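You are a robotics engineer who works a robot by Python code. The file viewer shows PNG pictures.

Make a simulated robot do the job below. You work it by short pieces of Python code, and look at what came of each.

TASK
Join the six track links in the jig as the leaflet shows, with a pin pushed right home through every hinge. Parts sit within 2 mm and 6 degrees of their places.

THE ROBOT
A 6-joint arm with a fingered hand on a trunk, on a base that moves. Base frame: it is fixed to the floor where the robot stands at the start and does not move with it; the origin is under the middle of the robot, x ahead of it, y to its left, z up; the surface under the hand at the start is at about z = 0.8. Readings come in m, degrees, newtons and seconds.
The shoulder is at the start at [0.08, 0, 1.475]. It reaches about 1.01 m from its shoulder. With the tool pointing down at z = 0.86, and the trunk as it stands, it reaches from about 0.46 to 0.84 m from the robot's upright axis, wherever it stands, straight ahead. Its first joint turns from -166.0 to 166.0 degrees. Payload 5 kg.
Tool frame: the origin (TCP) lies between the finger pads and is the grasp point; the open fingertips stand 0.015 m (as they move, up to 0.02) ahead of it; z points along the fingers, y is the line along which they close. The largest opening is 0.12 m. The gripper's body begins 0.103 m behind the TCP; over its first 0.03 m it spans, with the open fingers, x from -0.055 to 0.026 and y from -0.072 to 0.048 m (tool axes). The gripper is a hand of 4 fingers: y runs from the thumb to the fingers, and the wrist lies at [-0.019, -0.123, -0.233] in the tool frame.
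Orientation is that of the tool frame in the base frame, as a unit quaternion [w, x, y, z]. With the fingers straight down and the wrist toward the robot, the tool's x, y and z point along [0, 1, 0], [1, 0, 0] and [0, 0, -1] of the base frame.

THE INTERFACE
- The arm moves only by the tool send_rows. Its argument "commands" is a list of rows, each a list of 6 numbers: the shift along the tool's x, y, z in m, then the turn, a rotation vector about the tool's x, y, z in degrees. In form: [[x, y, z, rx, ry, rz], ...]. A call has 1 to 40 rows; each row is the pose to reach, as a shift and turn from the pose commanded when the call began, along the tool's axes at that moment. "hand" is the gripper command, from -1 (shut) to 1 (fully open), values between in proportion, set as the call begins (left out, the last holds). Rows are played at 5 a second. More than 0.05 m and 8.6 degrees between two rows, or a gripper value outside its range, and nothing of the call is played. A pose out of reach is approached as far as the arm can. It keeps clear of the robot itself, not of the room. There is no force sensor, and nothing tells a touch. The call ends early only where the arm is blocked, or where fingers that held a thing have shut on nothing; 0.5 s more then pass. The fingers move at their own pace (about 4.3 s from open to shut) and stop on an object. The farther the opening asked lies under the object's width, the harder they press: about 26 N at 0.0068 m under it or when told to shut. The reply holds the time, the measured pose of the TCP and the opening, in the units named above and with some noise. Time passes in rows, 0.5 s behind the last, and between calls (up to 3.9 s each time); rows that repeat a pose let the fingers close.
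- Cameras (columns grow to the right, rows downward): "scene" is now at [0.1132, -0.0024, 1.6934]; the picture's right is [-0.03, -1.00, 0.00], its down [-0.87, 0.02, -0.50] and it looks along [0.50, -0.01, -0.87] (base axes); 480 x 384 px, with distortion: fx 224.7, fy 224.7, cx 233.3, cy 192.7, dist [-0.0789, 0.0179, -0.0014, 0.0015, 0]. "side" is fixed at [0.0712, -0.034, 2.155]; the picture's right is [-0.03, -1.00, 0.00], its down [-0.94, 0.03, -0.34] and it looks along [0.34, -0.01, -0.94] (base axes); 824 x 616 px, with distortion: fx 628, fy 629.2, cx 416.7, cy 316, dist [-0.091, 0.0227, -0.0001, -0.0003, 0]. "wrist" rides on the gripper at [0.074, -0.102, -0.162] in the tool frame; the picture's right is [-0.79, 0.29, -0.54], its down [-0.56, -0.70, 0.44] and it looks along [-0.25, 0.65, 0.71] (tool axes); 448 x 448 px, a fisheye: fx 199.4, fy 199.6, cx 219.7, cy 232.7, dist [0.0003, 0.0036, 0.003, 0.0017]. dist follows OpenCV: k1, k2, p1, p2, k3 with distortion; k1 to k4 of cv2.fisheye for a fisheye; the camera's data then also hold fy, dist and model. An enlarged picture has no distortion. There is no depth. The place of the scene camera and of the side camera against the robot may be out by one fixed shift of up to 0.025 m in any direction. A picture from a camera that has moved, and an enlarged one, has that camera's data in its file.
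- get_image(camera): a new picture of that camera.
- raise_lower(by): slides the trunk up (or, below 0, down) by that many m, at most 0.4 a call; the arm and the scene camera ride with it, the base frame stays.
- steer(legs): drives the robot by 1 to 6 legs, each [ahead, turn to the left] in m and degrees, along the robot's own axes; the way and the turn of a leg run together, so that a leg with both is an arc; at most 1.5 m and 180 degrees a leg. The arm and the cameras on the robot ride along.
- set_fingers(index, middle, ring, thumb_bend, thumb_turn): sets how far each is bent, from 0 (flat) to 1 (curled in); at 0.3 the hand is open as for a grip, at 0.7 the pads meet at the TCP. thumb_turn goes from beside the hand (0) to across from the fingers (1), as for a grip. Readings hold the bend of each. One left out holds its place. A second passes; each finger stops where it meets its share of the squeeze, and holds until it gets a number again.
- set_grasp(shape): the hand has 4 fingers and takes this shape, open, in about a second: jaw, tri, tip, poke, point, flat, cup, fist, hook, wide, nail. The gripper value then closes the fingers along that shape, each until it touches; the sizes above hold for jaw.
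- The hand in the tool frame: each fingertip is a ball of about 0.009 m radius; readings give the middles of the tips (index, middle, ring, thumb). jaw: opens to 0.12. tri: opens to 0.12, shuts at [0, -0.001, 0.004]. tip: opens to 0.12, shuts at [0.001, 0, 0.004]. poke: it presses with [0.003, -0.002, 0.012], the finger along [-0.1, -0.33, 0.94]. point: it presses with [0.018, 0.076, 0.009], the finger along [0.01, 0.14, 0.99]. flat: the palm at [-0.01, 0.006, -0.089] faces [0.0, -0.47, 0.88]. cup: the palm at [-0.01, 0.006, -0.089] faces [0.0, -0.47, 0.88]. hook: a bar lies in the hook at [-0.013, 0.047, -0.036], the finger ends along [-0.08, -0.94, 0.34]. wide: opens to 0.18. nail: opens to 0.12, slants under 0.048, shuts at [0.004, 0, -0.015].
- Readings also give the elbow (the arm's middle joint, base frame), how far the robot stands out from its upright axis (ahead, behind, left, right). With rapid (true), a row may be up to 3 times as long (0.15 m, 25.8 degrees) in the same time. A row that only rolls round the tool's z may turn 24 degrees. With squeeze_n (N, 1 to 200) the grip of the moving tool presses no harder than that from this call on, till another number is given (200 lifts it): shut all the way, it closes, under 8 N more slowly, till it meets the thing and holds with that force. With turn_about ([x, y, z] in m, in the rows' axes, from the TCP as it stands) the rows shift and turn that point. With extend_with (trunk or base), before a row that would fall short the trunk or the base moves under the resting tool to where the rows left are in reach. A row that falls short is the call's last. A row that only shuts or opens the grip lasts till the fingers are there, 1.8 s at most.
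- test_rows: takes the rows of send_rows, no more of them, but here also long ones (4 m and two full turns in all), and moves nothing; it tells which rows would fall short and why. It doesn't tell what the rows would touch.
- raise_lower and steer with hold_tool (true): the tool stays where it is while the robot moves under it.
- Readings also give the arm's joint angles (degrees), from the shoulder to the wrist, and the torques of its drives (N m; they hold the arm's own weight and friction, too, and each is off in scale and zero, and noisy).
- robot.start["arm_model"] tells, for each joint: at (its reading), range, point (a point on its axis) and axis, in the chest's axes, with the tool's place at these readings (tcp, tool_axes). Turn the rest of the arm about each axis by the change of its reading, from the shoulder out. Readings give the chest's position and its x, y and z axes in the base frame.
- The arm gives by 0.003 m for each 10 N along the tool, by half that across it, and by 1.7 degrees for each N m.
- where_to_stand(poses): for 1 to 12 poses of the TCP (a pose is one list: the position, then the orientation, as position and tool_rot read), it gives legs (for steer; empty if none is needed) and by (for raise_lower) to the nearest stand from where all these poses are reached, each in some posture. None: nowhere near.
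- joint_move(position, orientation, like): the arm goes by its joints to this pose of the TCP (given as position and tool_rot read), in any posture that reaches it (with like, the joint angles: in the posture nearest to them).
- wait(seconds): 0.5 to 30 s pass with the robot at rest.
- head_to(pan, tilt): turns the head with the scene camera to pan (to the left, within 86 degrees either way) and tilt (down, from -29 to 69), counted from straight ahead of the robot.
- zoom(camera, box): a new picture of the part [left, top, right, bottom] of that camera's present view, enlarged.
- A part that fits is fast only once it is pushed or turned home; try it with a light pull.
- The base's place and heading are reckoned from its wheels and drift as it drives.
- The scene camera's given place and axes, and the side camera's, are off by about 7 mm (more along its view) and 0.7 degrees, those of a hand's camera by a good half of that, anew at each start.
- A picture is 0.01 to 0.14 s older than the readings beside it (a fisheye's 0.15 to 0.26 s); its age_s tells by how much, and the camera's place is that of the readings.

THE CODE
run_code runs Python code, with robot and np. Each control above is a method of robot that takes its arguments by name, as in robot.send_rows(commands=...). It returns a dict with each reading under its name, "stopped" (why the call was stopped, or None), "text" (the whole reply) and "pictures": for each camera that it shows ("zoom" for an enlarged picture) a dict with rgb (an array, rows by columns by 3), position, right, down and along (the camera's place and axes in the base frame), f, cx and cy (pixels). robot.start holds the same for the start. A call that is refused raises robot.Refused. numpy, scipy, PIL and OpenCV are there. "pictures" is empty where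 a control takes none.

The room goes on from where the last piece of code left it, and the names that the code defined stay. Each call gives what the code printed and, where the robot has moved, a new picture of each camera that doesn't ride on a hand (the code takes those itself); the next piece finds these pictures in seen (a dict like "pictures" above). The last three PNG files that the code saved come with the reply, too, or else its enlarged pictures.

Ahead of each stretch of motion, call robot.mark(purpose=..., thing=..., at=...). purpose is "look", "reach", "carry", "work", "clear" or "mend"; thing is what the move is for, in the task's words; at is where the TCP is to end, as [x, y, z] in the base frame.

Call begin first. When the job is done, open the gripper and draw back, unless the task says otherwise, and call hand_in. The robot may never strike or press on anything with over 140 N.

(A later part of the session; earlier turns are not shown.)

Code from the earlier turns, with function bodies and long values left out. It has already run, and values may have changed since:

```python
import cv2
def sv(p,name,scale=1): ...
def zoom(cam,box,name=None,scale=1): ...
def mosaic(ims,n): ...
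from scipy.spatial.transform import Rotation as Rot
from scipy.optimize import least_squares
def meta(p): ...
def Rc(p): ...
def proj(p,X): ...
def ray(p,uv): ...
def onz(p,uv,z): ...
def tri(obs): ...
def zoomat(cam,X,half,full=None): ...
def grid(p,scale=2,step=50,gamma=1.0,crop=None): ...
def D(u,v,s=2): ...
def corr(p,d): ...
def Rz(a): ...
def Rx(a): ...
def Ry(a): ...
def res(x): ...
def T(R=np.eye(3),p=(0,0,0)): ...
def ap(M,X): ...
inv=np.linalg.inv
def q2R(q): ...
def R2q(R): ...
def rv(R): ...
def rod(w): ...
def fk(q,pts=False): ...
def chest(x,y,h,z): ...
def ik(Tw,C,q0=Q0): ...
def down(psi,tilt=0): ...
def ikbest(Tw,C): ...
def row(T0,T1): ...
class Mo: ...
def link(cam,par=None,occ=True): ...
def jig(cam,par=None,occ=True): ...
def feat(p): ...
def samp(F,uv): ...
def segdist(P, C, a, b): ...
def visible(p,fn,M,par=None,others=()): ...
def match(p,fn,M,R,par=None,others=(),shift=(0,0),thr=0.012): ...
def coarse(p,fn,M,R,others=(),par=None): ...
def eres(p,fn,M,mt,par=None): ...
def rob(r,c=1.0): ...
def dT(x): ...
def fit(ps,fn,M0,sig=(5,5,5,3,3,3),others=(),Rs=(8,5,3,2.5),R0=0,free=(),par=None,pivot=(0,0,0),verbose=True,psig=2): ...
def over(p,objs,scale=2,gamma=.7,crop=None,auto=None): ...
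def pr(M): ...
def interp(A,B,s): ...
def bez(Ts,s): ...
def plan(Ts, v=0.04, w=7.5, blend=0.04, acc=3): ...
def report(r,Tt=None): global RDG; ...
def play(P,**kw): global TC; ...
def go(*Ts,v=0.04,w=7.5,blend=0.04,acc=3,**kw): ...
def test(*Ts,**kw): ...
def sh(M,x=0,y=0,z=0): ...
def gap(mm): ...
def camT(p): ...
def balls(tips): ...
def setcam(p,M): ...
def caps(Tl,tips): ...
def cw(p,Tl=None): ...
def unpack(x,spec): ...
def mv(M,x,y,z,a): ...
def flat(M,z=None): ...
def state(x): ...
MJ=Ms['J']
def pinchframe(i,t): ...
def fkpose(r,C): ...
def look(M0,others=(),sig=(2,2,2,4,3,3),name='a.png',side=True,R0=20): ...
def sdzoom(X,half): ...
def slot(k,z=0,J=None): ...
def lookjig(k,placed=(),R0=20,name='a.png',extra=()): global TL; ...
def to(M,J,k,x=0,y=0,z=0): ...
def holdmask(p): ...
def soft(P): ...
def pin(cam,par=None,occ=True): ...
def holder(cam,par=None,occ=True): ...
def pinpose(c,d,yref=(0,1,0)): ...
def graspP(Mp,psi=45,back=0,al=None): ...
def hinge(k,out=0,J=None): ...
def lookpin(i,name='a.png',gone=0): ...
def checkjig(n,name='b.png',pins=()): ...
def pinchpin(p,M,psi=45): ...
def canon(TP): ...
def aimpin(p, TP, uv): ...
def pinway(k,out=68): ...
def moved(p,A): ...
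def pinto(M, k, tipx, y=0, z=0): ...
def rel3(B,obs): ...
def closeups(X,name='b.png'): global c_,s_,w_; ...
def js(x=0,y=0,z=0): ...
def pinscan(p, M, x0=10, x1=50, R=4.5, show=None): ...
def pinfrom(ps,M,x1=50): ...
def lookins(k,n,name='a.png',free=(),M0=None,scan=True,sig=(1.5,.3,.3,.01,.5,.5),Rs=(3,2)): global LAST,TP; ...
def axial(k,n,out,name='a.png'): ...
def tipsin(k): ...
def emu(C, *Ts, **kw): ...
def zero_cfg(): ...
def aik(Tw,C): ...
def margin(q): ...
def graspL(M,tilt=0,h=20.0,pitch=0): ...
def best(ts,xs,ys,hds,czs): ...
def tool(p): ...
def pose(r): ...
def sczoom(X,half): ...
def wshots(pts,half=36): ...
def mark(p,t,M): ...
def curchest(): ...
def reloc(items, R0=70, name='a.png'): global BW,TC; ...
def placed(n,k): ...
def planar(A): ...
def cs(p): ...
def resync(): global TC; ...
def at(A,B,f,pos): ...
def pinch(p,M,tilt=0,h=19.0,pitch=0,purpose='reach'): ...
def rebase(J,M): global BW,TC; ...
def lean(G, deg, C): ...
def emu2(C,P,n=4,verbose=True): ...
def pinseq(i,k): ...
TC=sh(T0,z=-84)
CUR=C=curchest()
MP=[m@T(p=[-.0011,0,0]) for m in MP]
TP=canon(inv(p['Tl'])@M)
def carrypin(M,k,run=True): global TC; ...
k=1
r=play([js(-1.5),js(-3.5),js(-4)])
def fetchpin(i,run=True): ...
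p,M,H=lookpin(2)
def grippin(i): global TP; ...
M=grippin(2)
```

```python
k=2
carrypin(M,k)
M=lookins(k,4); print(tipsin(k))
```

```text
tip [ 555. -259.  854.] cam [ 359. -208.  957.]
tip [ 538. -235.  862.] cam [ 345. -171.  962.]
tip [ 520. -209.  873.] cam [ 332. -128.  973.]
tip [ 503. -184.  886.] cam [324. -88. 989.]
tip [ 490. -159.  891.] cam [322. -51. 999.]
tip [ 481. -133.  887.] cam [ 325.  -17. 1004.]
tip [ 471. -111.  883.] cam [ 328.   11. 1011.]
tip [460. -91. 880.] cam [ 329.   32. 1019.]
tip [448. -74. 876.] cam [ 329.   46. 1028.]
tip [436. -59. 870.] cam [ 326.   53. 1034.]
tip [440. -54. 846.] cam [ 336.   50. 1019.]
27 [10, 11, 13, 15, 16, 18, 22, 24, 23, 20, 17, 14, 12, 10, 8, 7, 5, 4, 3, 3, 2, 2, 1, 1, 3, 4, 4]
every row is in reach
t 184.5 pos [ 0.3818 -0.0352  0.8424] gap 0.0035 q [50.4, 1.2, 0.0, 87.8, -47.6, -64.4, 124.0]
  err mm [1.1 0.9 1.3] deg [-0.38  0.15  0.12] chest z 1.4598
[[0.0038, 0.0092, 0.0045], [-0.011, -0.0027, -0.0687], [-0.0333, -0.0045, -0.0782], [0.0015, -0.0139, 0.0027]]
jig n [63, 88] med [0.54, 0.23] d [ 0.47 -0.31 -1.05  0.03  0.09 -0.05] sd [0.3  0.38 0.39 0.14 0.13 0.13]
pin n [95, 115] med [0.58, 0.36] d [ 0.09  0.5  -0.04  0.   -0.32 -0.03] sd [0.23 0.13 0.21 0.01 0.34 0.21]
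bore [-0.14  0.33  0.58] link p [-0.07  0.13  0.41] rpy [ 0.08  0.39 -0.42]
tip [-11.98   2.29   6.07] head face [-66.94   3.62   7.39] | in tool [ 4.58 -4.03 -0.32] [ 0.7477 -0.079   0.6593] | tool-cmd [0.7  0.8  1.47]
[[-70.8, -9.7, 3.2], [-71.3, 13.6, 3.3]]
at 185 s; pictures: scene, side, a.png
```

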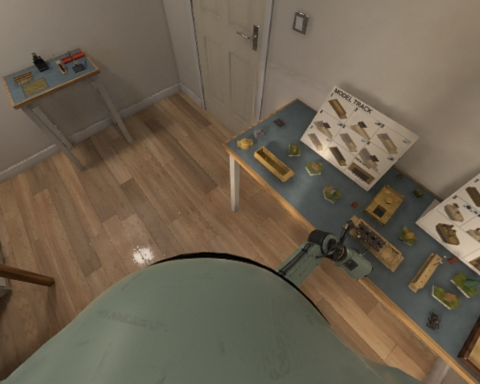

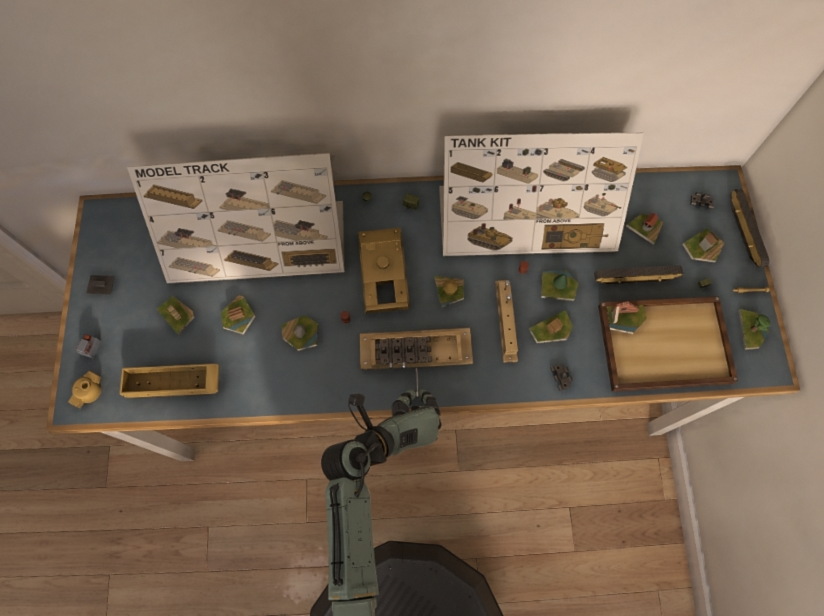

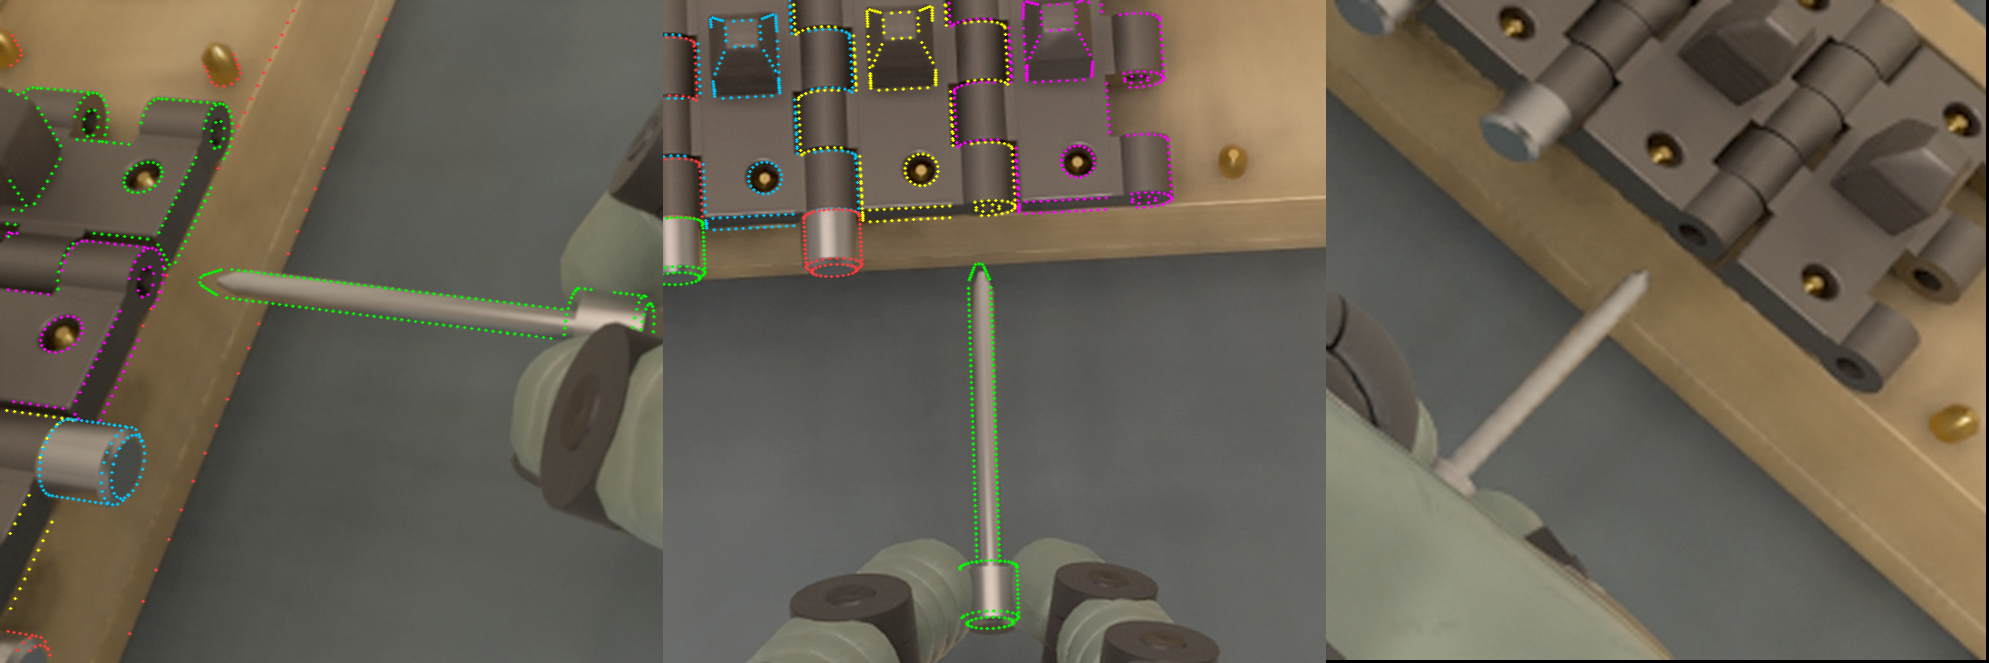

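```python
def register(Ps,objs,X,sig=(3,3,3,.15,.15,.2),Rs=(8,5,3,2.5),extra=()):
    c=T(p=X); x=np.zeros(6); sig=np.array(sig)
    def A_(x): return c@T(Rot.from_rotvec(np.radians(x[3:])).as_matrix(),x[:3]/1000)@inv(c)
    for R in Rs:
        Q=[moved(p,A_(x)) for p in Ps]; its=[]
        for j,q in enumerate(Q):
            for i,(fn,m) in enumerate(objs):
                try: mt=match(q,fn,m,R,None,objs[:i]+objs[i+1:]+list(extra))
                except Exception: continue
                if len(mt[0])>5: its.append((j,fn,m,mt))
        def f(x):
            Q=[setcam(p,A_(x)@camT(p)) for p in Ps]
            return np.concatenate([eres(Q[j],fn,m,mt) for j,fn,m,mt in its]+[x/sig])
        s=least_squares(f,x,loss='soft_l1',f_scale=.5); x=s.x
    print('reg',x.round(2),'n',len(s.fun),'med',np.median(abs(s.fun)).round(2)); return A_(x)
def tipviews(k,n,X,name='a.png'):
    global TV,TLR
    objs=[(jig,MJ)]+[(link,LN[i]) for i in range(max(0,k-2),n)]; mo=hinge(k,-5)[:3,3]
    V,F=wshots([ap(slot(k),[-.012,.0,0]),X],[40,13]); W=[cw(v) for v in V]
    J=fit(W[0],jig,MJ,(2,2,1.5,.15,.15,.2),others=placed(n,k),R0=20,verbose=False); A=MJ@inv(J)
    A=register([moved(W[0],A)],objs,mo,extra=placed(0,k))@A; w=moved(W[1],A); TLR=w['Tl']
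    s=sdzoom(X,11); s=moved(s,MJ@inv(JS))
    full=robot.get_image(camera='scene')['pictures']['scene']; c0=cs(zoomat('scene',mo+[.008,0,0],15,cs(full)))
    N=fit(c0,link,LN[k],(8,8,.1,.1,.1,.1),R0=70,verbose=False); A=LN[k]@inv(N)
    A=register([moved(c0,A)],objs,mo,sig=(3,3,1,.3,.3,.5),extra=placed(0,k))@A; c=moved(c0,A)
    TV=[]; ims=[]
    for q in (w,s,c):
        uv=proj(q,X); mm=q['f']/np.linalg.norm(q['position']-X)/1000; z=40/mm
        Aff=np.array([[z,0,320-z*uv[0]],[0,z,320-z*uv[1]]]); im=cv2.warpAffine(q['rgb'],Aff,(640,640),flags=cv2.INTER_CUBIC)
        im=(255*np.clip(im/np.percentile(im,99.8),0,1)**.8).astype(np.uint8).copy()
        for g in range(0,640,40):
            for h in range(0,640,40): cv2.circle(im,(g,h),1,(0,255,0) if (g,h)!=(320,320) else (255,0,0),-1)
        for x_ in range(-14,1):
            e=Aff@np.r_[proj(q,ap(LN[k],[-.028+x_/1000,-.014,.005])),1]; cv2.circle(im,tuple(int(round(v)) for v in e),2,(0,200,255) if x_ else (255,0,255),-1)
        TV.append((q,uv,z)); ims.append(im)
    sv(mosaic(ims,3),name)
def tipfrom(k,*px):
    obs=[(q,uv+(np.array([a[0]%640,a[1]])-320)/z) for (q,uv,z),a in zip(TV,px) if a is not None]
    X,e=tri(obs); t=ap(inv(hinge(k,-5)),X)*1000; print('tip',t.round(2),'res',(e*1000).round(2),'bore',(ap(inv(hinge(k,-5))@LN[k],[-.028,-.014,.005])*1000).round(2))
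    print('fingertips',(ap(inv(hinge(k,-5))@TLR,np.array(RDG['fingertips']))[[0,3]]*1000).round(1).tolist()); return X
s,JS,N=checkjig(4,'b.png',[0,1]); LN=[MJ@inv(JS)@m for m in N]
tipviews(k,4,ap(hinge(k,-5),[-.013,.0015,.004]))
import os; os.remove('b.png')
```

```text
link 1 p [ 0.09  0.27 -0.  ] rpy [-0.01  0.09 -0.23]
link 2 p [ 0.1   0.14 -0.  ] rpy [ 0.07  0.12 -0.43]
link 3 p [ 0.05  0.1  -0.  ] rpy [-0.05  0.14 -0.42]
link 4 p [ 0.09 -0.17 -0.  ] rpy [-0.08  0.12  0.54]
reg [-0.43  0.33  0.32 -0.33 -0.09 -0.03] n 1128 med 0.33
reg [-0.17  0.12  0.28 -0.11  0.12 -0.16] n 1001 med 0.3
at 185 s; pictures: a.png
```

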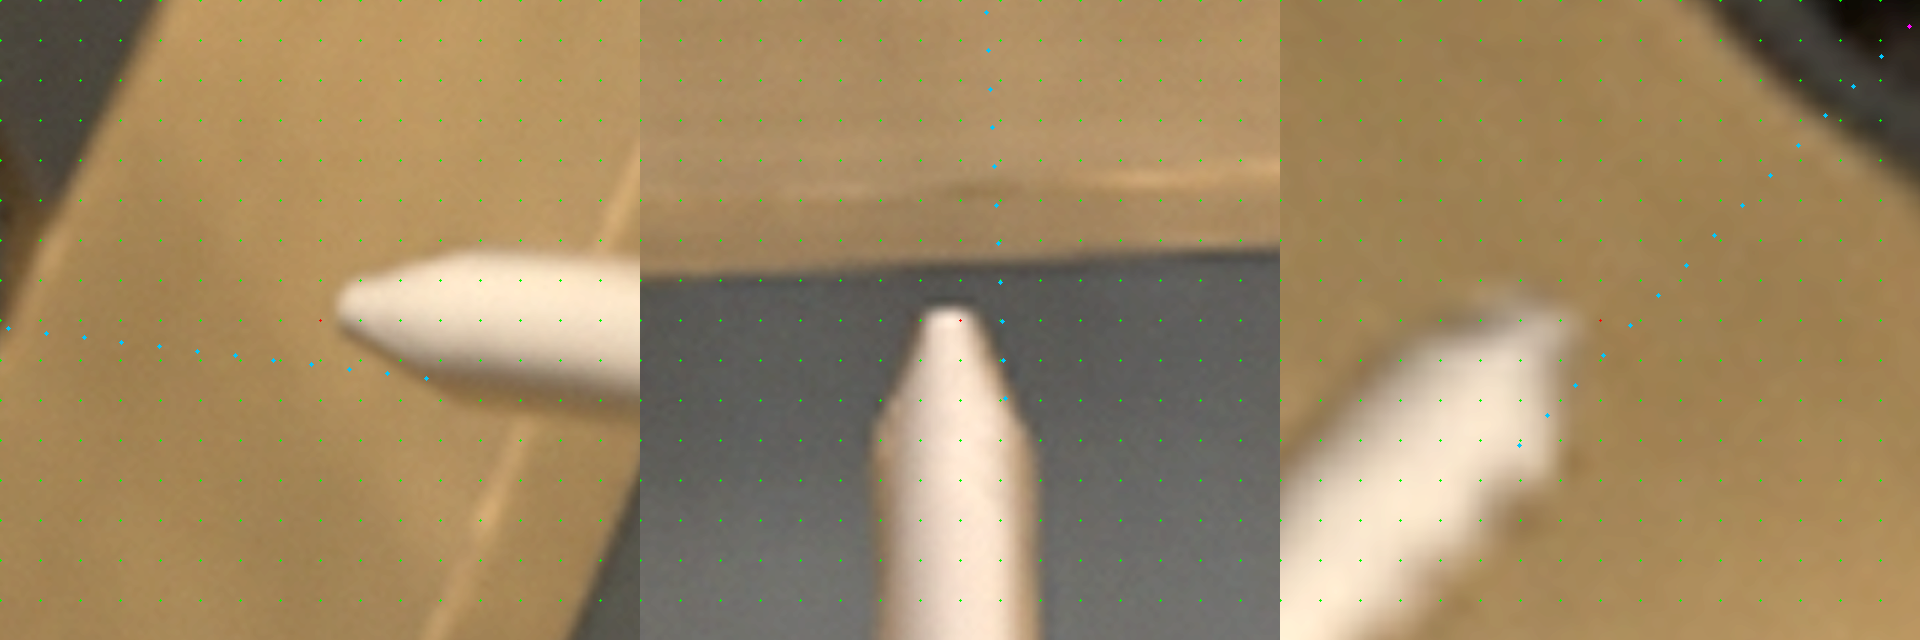

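```python
X=tipfrom(k,(345,310),(950,313),(1548,322))
def pinat(X):
    global TP
    ft=np.array(RDG['fingertips'])[[0,3]].mean(0); hd_=ap(TLR,ft+[-.0006,.0005,0]); d=(X-hd_); print('length',np.linalg.norm(d)*1000); d/=np.linalg.norm(d)
    TP=canon(inv(TLR)@pinpose(X-.06*d,d)); return TLR@TP
M=pinat(X); print(TP[:3,3]*1000,TP[:3,0])
G=pinto(M,k,-1.8,.2,0); print(pr(inv(TC)@G))
assert np.linalg.norm(G[:3,3]-TC[:3,3])<.014
mark('work','pin',pinto(M,k,55))
r=play([interp(TC,G,.35),interp(TC,G,.7),interp(TC,G,.95),G]); print(r['fingertips'])
tipviews(k,4,ap(hinge(k,-5),[-.002,0,0]))
```

```text
tip [-13.41   1.72   4.08] res [0.5  0.56 0.59] bore [-0.04  0.31  0.08]
fingertips [[-71.3, -9.1, 3.7], [-71.8, 14.2, 3.6]]
length 58.6704898139578
[ 1.0259 -1.72    2.7622] [ 0.7703 -0.0978  0.6302]
p [ 6.94  0.7  10.  ] rpy [ 0.15 -0.79 -0.31]
t 185.6 pos [ 0.393  -0.0357  0.84  ] gap 0.0035 q [50.9, 3.0, 0.0, 85.5, -47.1, -64.0, 123.7]
  err mm [0.6 1.6 2.2] deg [ 0.13 -0.19 -0.18] chest z 1.4598
[[0.0038, 0.0092, 0.0045], [-0.011, -0.0027, -0.0687], [-0.0333, -0.0045, -0.0782], [0.0015, -0.0139, 0.0027]]
reg [-0.34  0.25  0.45 -0.18  0.16 -0.04] n 1067 med 0.33
reg [-0.15  0.11  0.26 -0.05  0.12 -0.13] n 996 med 0.31
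at 186 s; pictures: scene, side, a.png
```

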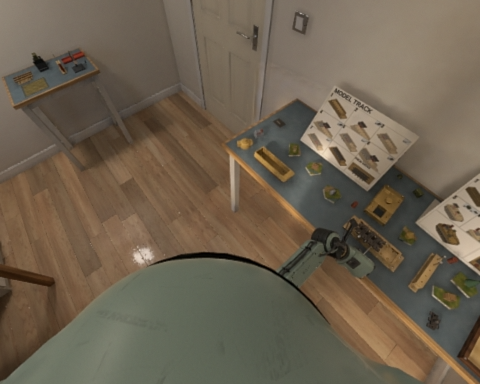

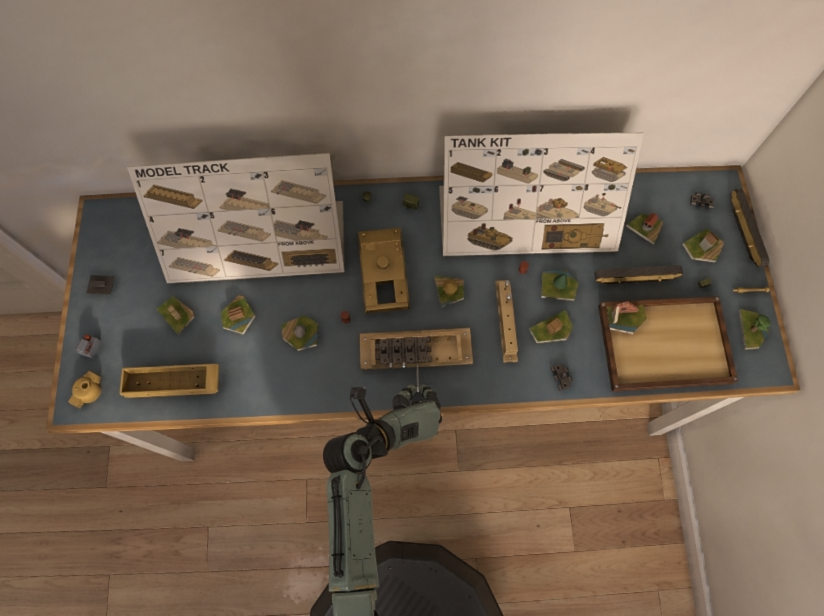

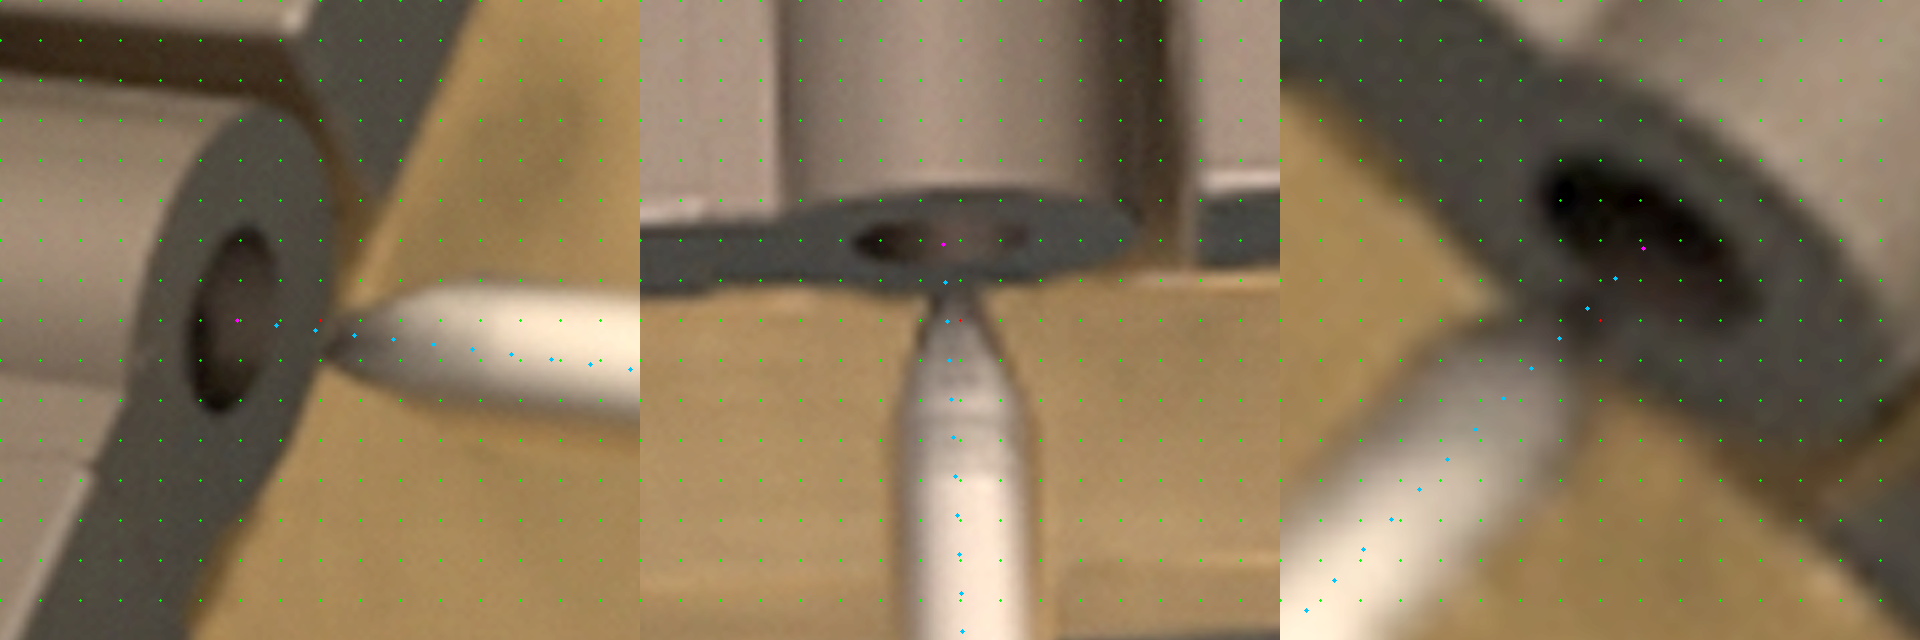

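```python
X=tipfrom(k,(328,345),(955,295),None)
r=play([js(2,0,.4),js(4.5,0,.4),js(5.3,0,.4)]); print(r['fingertips'])
M=axial(k,4,51.7); print(tipsin(k)); closeups(hinge(k,-5)[:3,3])
```

```text
tip [-1.3  -0.09 -1.44] res [0.37 0.37] bore [-0.04  0.31  0.08]
fingertips [[-59.5, -11.2, -0.8], [-60.0, 12.0, -0.7]]
t 186.4 pos [ 0.3959 -0.0378  0.8402] gap 0.0035 q [51.0, 3.5, 0.0, 84.8, -47.1, -64.0, 123.6]
  err mm [-1.8 -0.7  2. ] deg [ 0.07 -0.08 -0.32] chest z 1.4599
[[0.0038, 0.0092, 0.0045], [-0.011, -0.0027, -0.0687], [-0.0333, -0.0045, -0.0782], [0.0002, -0.0133, 0.0022]]
jig n [83, 92] med [0.46, 0.26] d [-0.76 -0.39 -0.39  0.01  0.09 -0.05] sd [0.22 0.33 0.33 0.14 0.13 0.11]
pin n [83, 111] med [0.58, 0.89] d [-1.34  0.16 -0.5  -0.    0.18 -0.16] sd [0.24 0.14 0.21 0.01 0.27 0.21]
bore [ 0.26 -0.21  0.12] link p [0.13 0.06 0.12] rpy [-0.06 -0.04  0.55]
tip [ 1.95 -0.01 -0.69] head face [-53.04   0.15  -0.52] | in tool [ 1.03 -1.72  2.76] [ 0.7703 -0.0978  0.6302] | tool-cmd [-1.67  0.71 -0.39]
[[-56.3, -11.6, -1.5], [-58.2, 11.2, -1.8]]
at 186 s; pictures: scene, side, a.png, b.png
```

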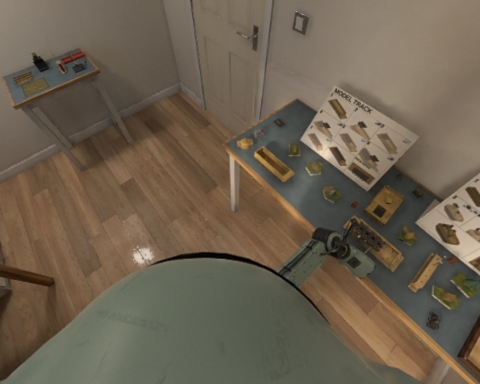

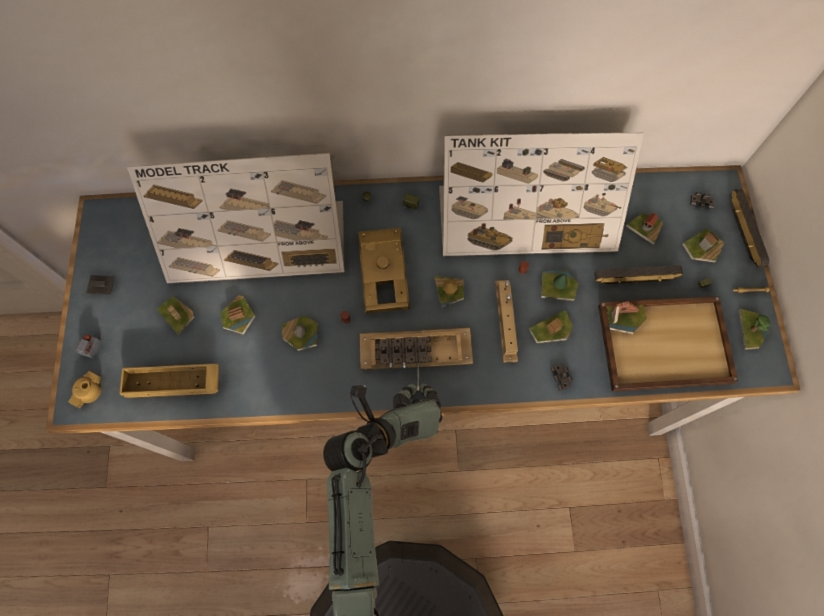

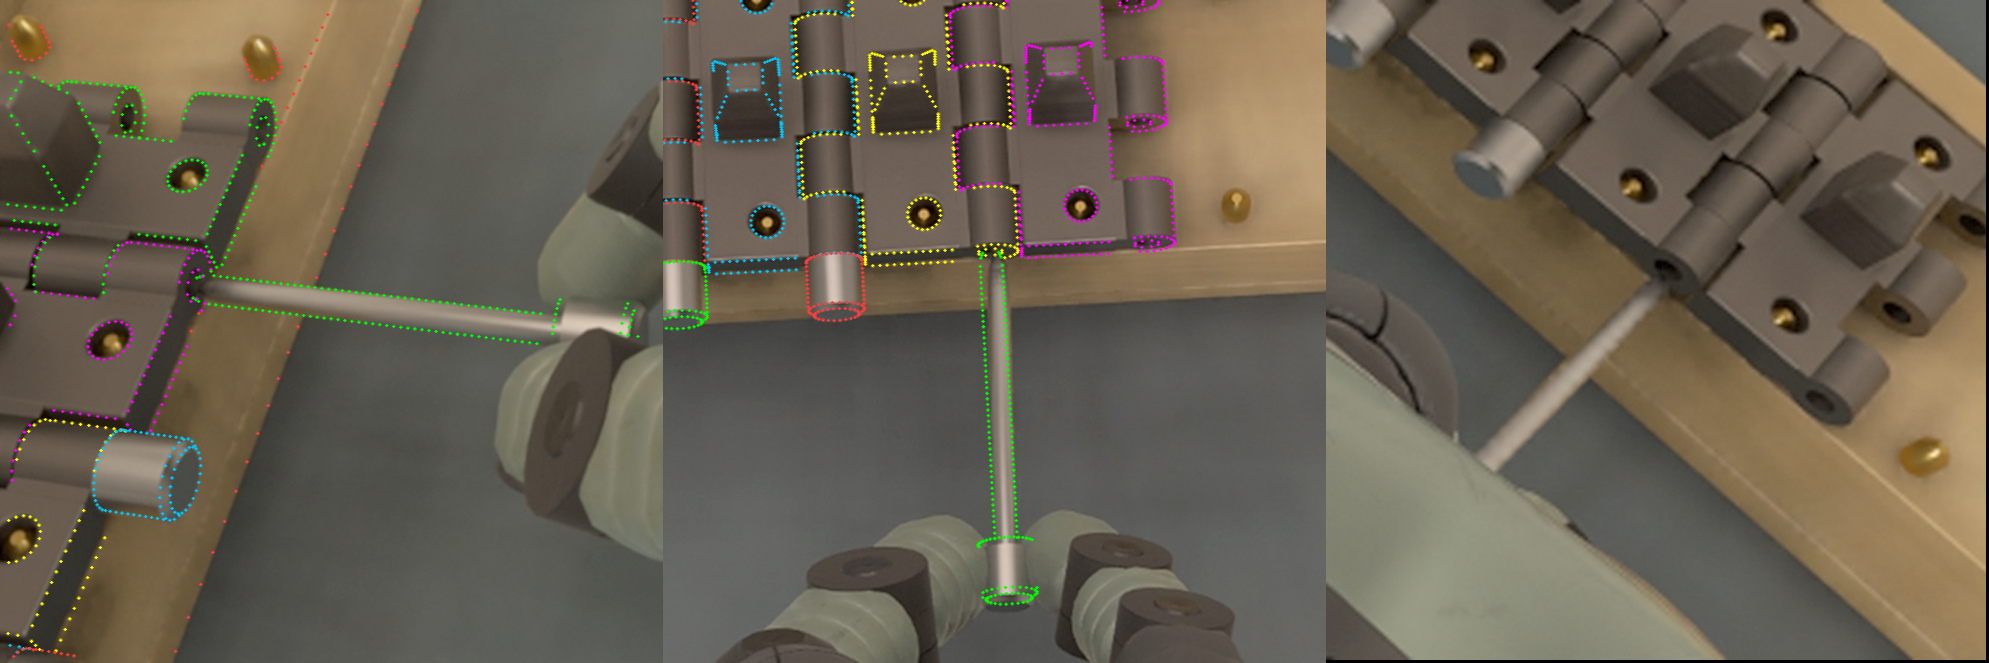

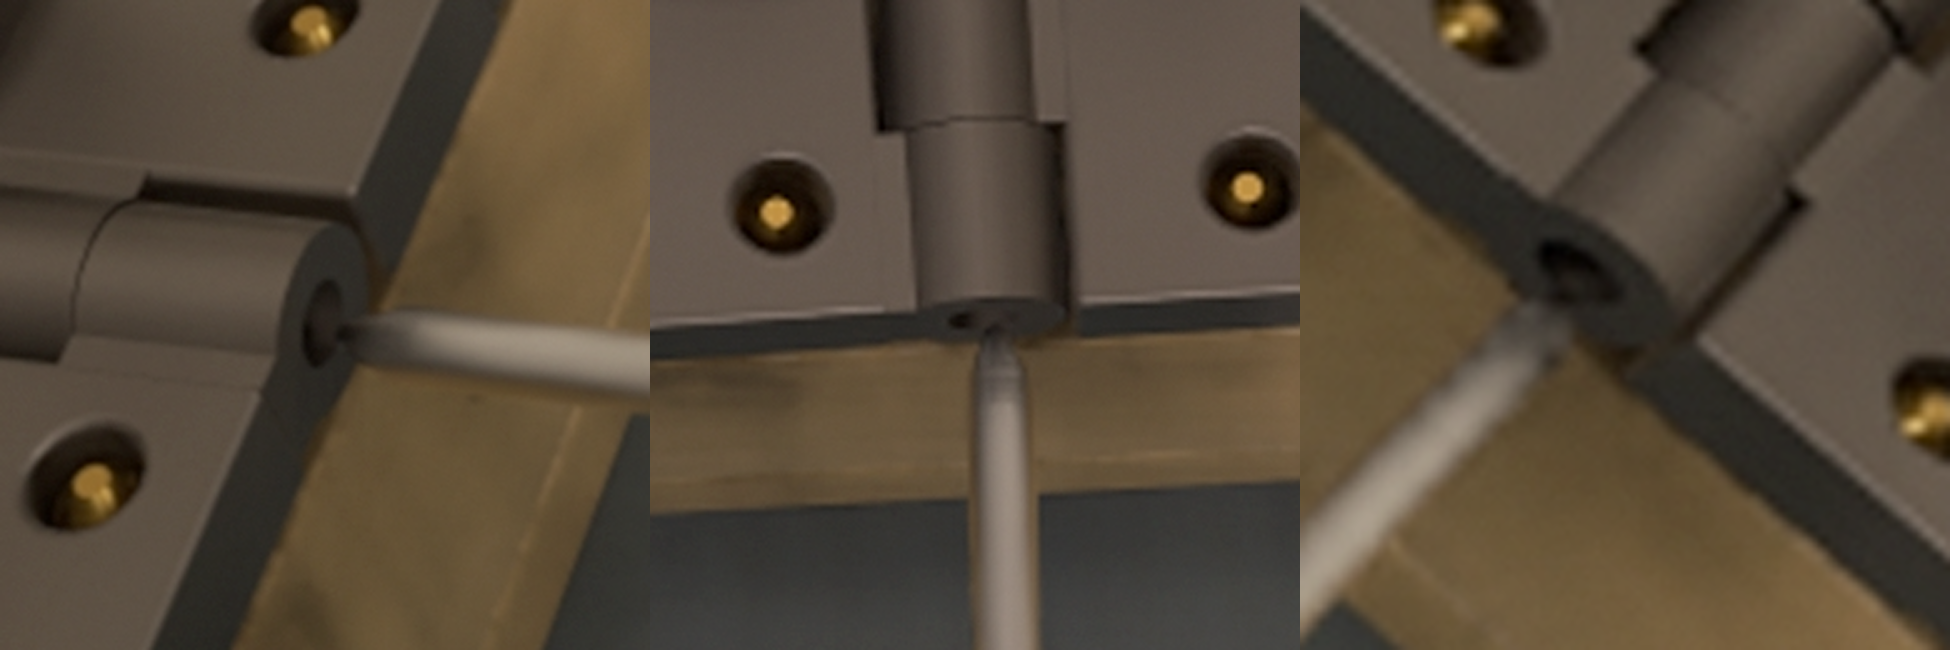

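```python
mark('mend','pin',js(-4.3,1,1.8))
r=play([js(-3.3,.2,.3),js(-4.2,.9,1.7),js(-4.3,.9,1.8)]); print(r['fingertips'])
s,JS,N=checkjig(4,'b.png',[0,1]); LN=[MJ@inv(JS)@m for m in N]; os.remove('b.png')
tipviews(k,4,ap(hinge(k,-5),[-.002,0,0]))
```

```text
t 187.1 pos [ 0.3952 -0.0357  0.8411] gap 0.0035 q [50.9, 3.1, 0.0, 85.7, -47.0, -64.1, 123.4]
  err mm [1.8 0.6 1.1] deg [ 0.02 -0.19 -0.22] chest z 1.4605
[[0.0038, 0.0092, 0.0045], [-0.011, -0.0027, -0.0687], [-0.0333, -0.0045, -0.0782], [0.0005, -0.0141, 0.0035]]
link 1 p [ 0.1   0.28 -0.  ] rpy [ 0.02  0.07 -0.21]
link 2 p [ 0.07  0.14 -0.  ] rpy [ 0.05  0.11 -0.44]
link 3 p [ 0.07 -0.01 -0.  ] rpy [-0.08  0.08  0.6 ]
link 4 p [ 0.09 -0.14  0.  ] rpy [-0.07  0.13  0.49]
reg [-0.18  0.2   0.18 -0.33  0.03 -0.12] n 1078 med 0.34
reg [ 0.3  -0.   -0.42 -0.19  0.08 -0.19] n 1002 med 0.29
at 187 s; pictures: scene, side, a.png
```

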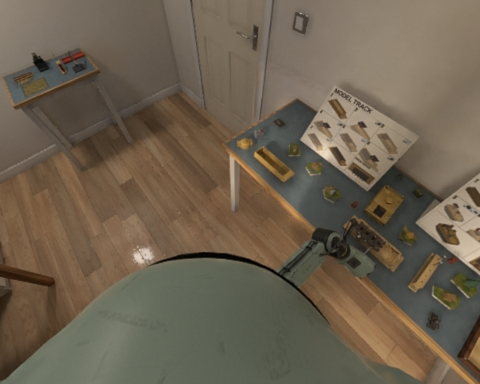

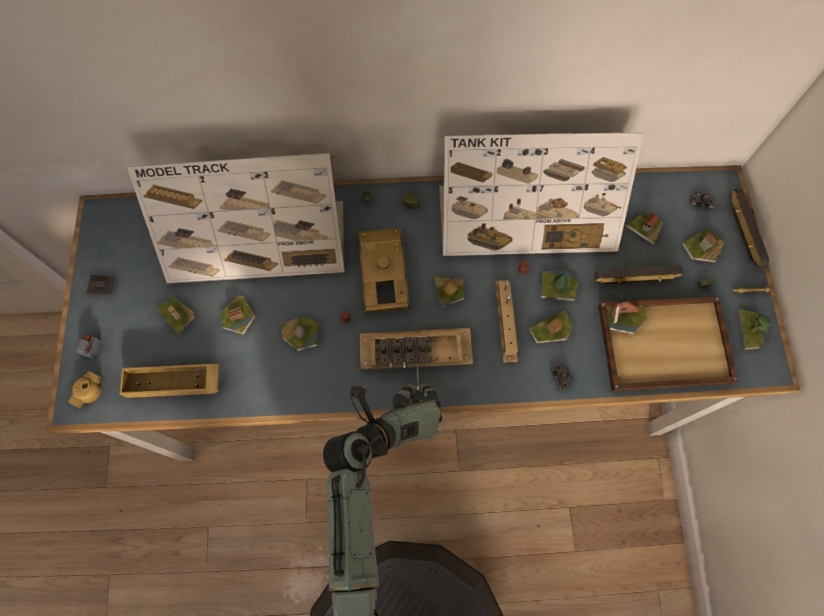

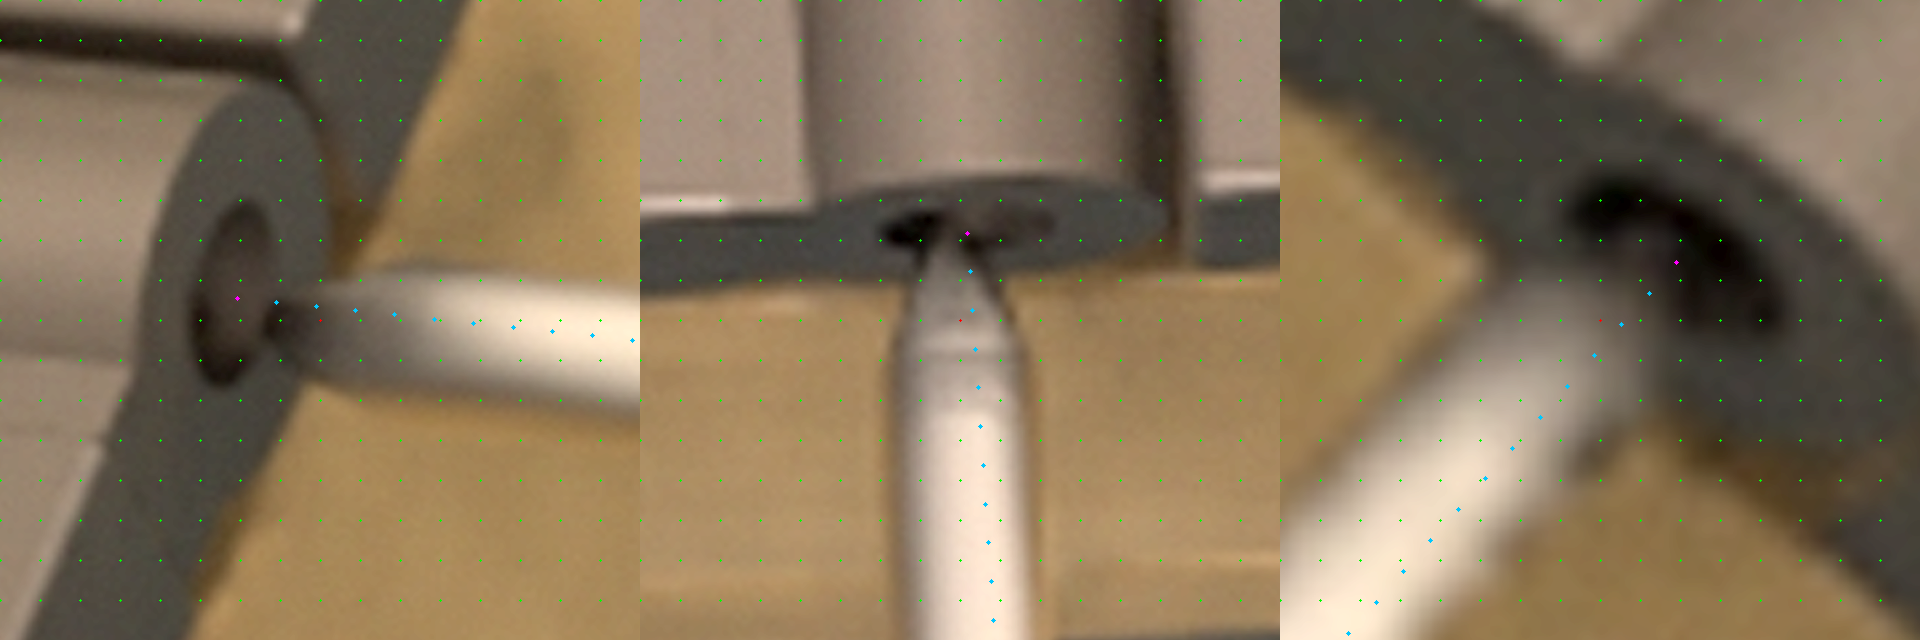

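```python
mark('work','pin',js(55))
r=play([js(2,-.2,.3),js(3.8,-.4,.3),js(4.2,-.4,.3)]); print(r['fingertips'],r['joint torques'])
M=axial(k,4,51.5); print(tipsin(k)); closeups(hinge(k,-5)[:3,3])
```

```text
t 187.8 pos [ 0.3978 -0.0369  0.8428] gap 0.0035 q [50.9, 3.7, 0.0, 85.2, -47.0, -64.2, 123.3]
  err mm [ 0.2 -0.4  2.5] deg [ 0.02 -0.19 -0.22] chest z 1.4605
[[0.0038, 0.0092, 0.0045], [-0.011, -0.0027, -0.0687], [-0.0333, -0.0045, -0.0782], [0.0005, -0.0141, 0.0035]] [-0.27, 13.42, 0.8, 10.63, -1.39, 0.45, -0.03]
jig n [83, 94] med [0.33, 0.25] d [-0.51 -0.95  0.42 -0.04  0.07  0.12] sd [0.22 0.33 0.33 0.14 0.13 0.11]
pin n [84, 126] med [0.71, 0.9] d [ 1.7  -0.    0.4   0.   -0.14  0.14] sd [0.17 0.15 0.22 0.01 0.27 0.21]
bore [ 0.16 -0.26  0.42] link p [-0.02  0.06  0.32] rpy [-0.06  0.17  0.68]
tip [5.2  0.14 0.55] head face [-49.8    0.01   0.42] | in tool [ 1.03 -1.72  2.76] [ 0.7703 -0.0978  0.6302] | tool-cmd [0.42 0.91 0.25]
[[-54.3, -10.9, 1.2], [-55.0, 12.6, 0.1]]
at 188 s; pictures: scene, side, a.png, b.png
```

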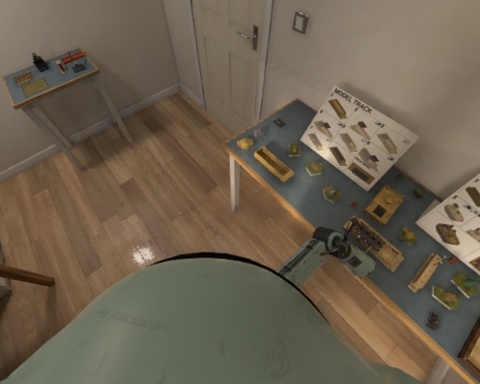

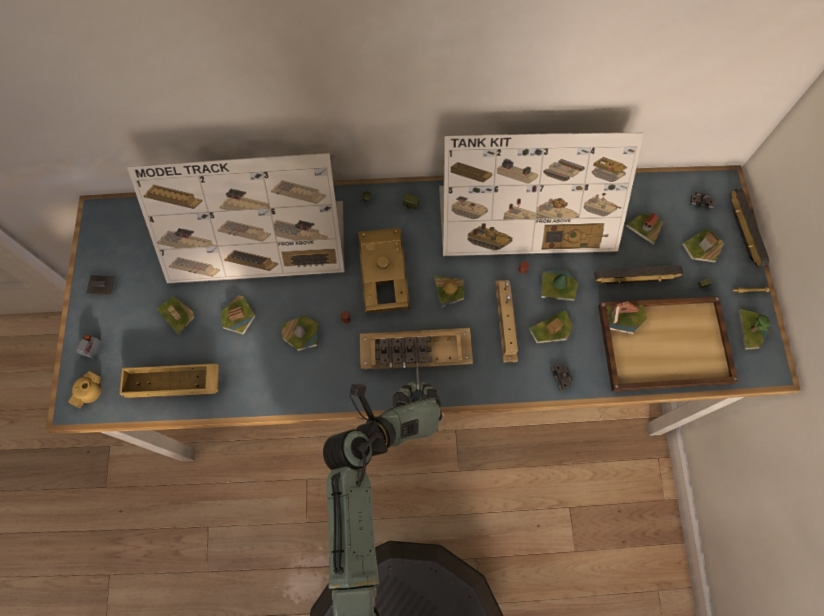

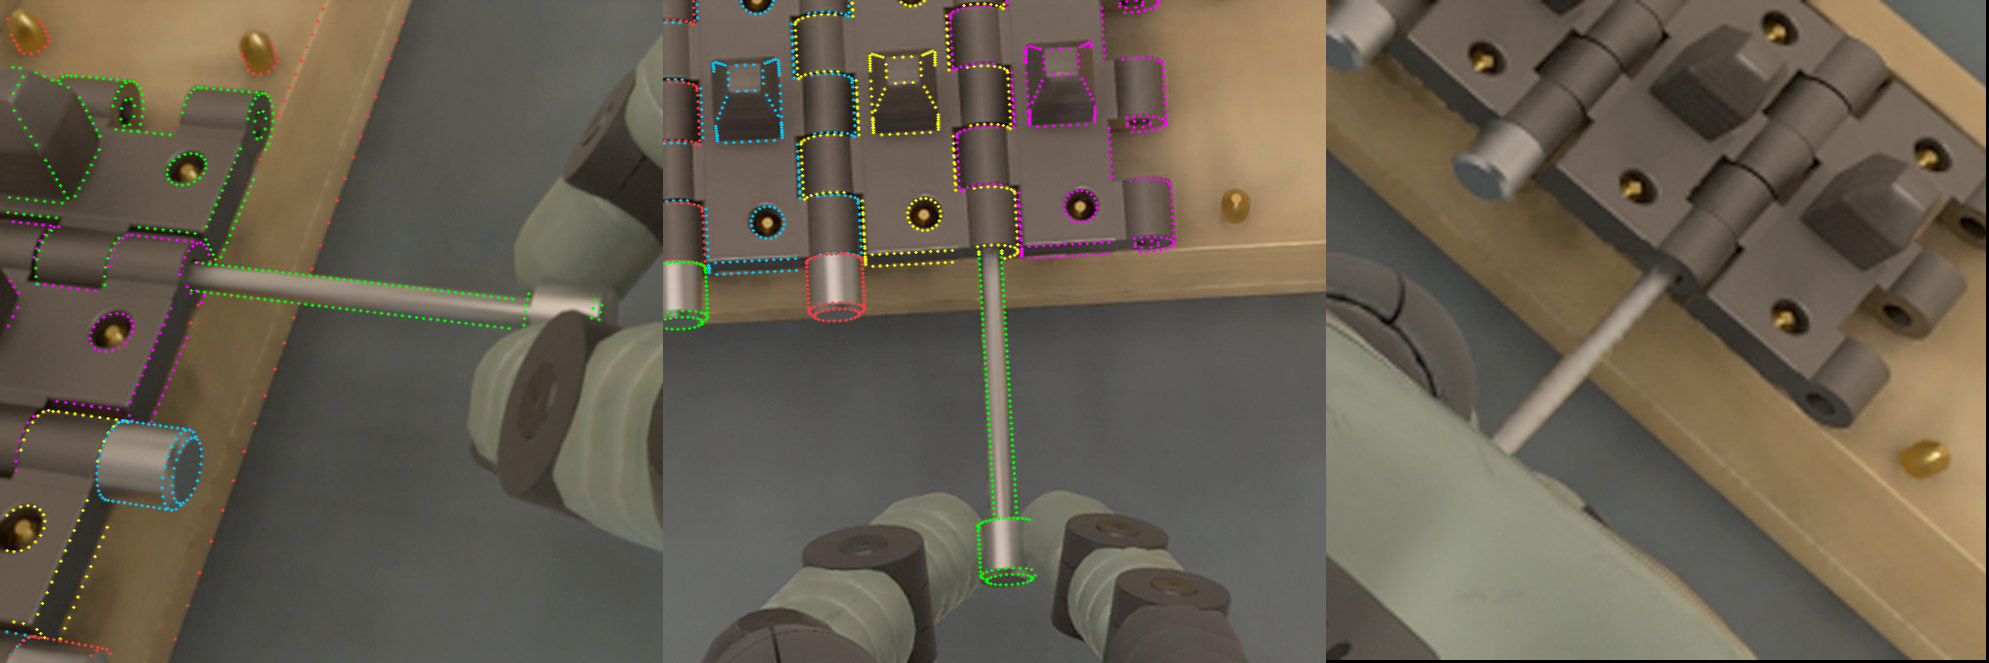

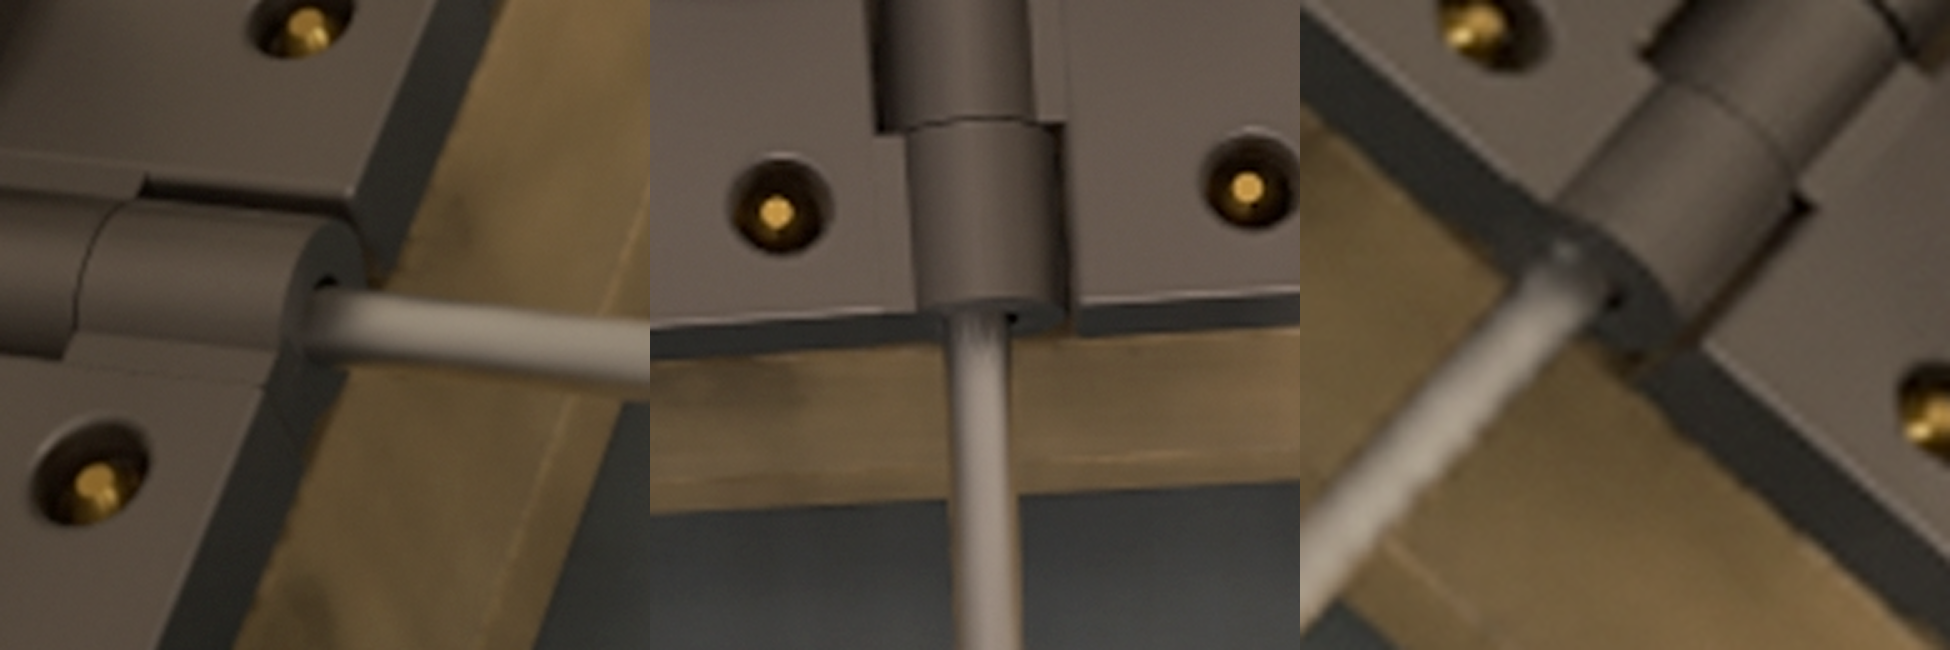

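```python
r=play([js(x,-.4,-.6) for x in (2.5,5.5,8.5,12,16,20,24,28,32,35,35.8)]); print(r['fingertips'],r['joint torques'])
M=axial(k,4,14); print(tipsin(k))
```

```text
t 190.3 pos [ 0.4339 -0.0346  0.8408] gap 0.0035 q [51.1, 9.0, 0.0, 78.4, -47.5, -63.0, 124.4]
  err mm [0.5 0.4 1.1] deg [ 0.02 -0.19 -0.22] chest z 1.4605
[[0.0038, 0.0092, 0.0045], [-0.011, -0.0027, -0.0687], [-0.0333, -0.0045, -0.0782], [0.0005, -0.0141, 0.0035]] [0.29, 16.64, 0.93, 10.33, -1.41, 0.65, 0.04]
jig n [72, 62] med [0.39, 0.23] d [-0.24 -0.74 -0.39 -0.01  0.05  0.08] sd [0.16 0.34 0.33 0.14 0.14 0.1 ]
pin n [35, 65] med [0.35, 0.79] d [-0.35  0.04 -0.09  0.    0.03  0.01] sd [0.19 0.16 0.25 0.01 0.3  0.29]
bore [0.1  0.3  0.65] link p [0.08 0.2  0.3 ] rpy [-0.35  0.54 -0.13]
tip [40.65  0.05 -0.12] head face [-14.35   0.04  -0.09] | in tool [ 1.03 -1.72  2.76] [ 0.7703 -0.0978  0.6302] | tool-cmd [ 0.95  1.25 -0.27]
[[-18.0, -11.0, 0.1], [-18.7, 12.5, -1.0]]
at 190 s; pictures: scene, side, a.png
```

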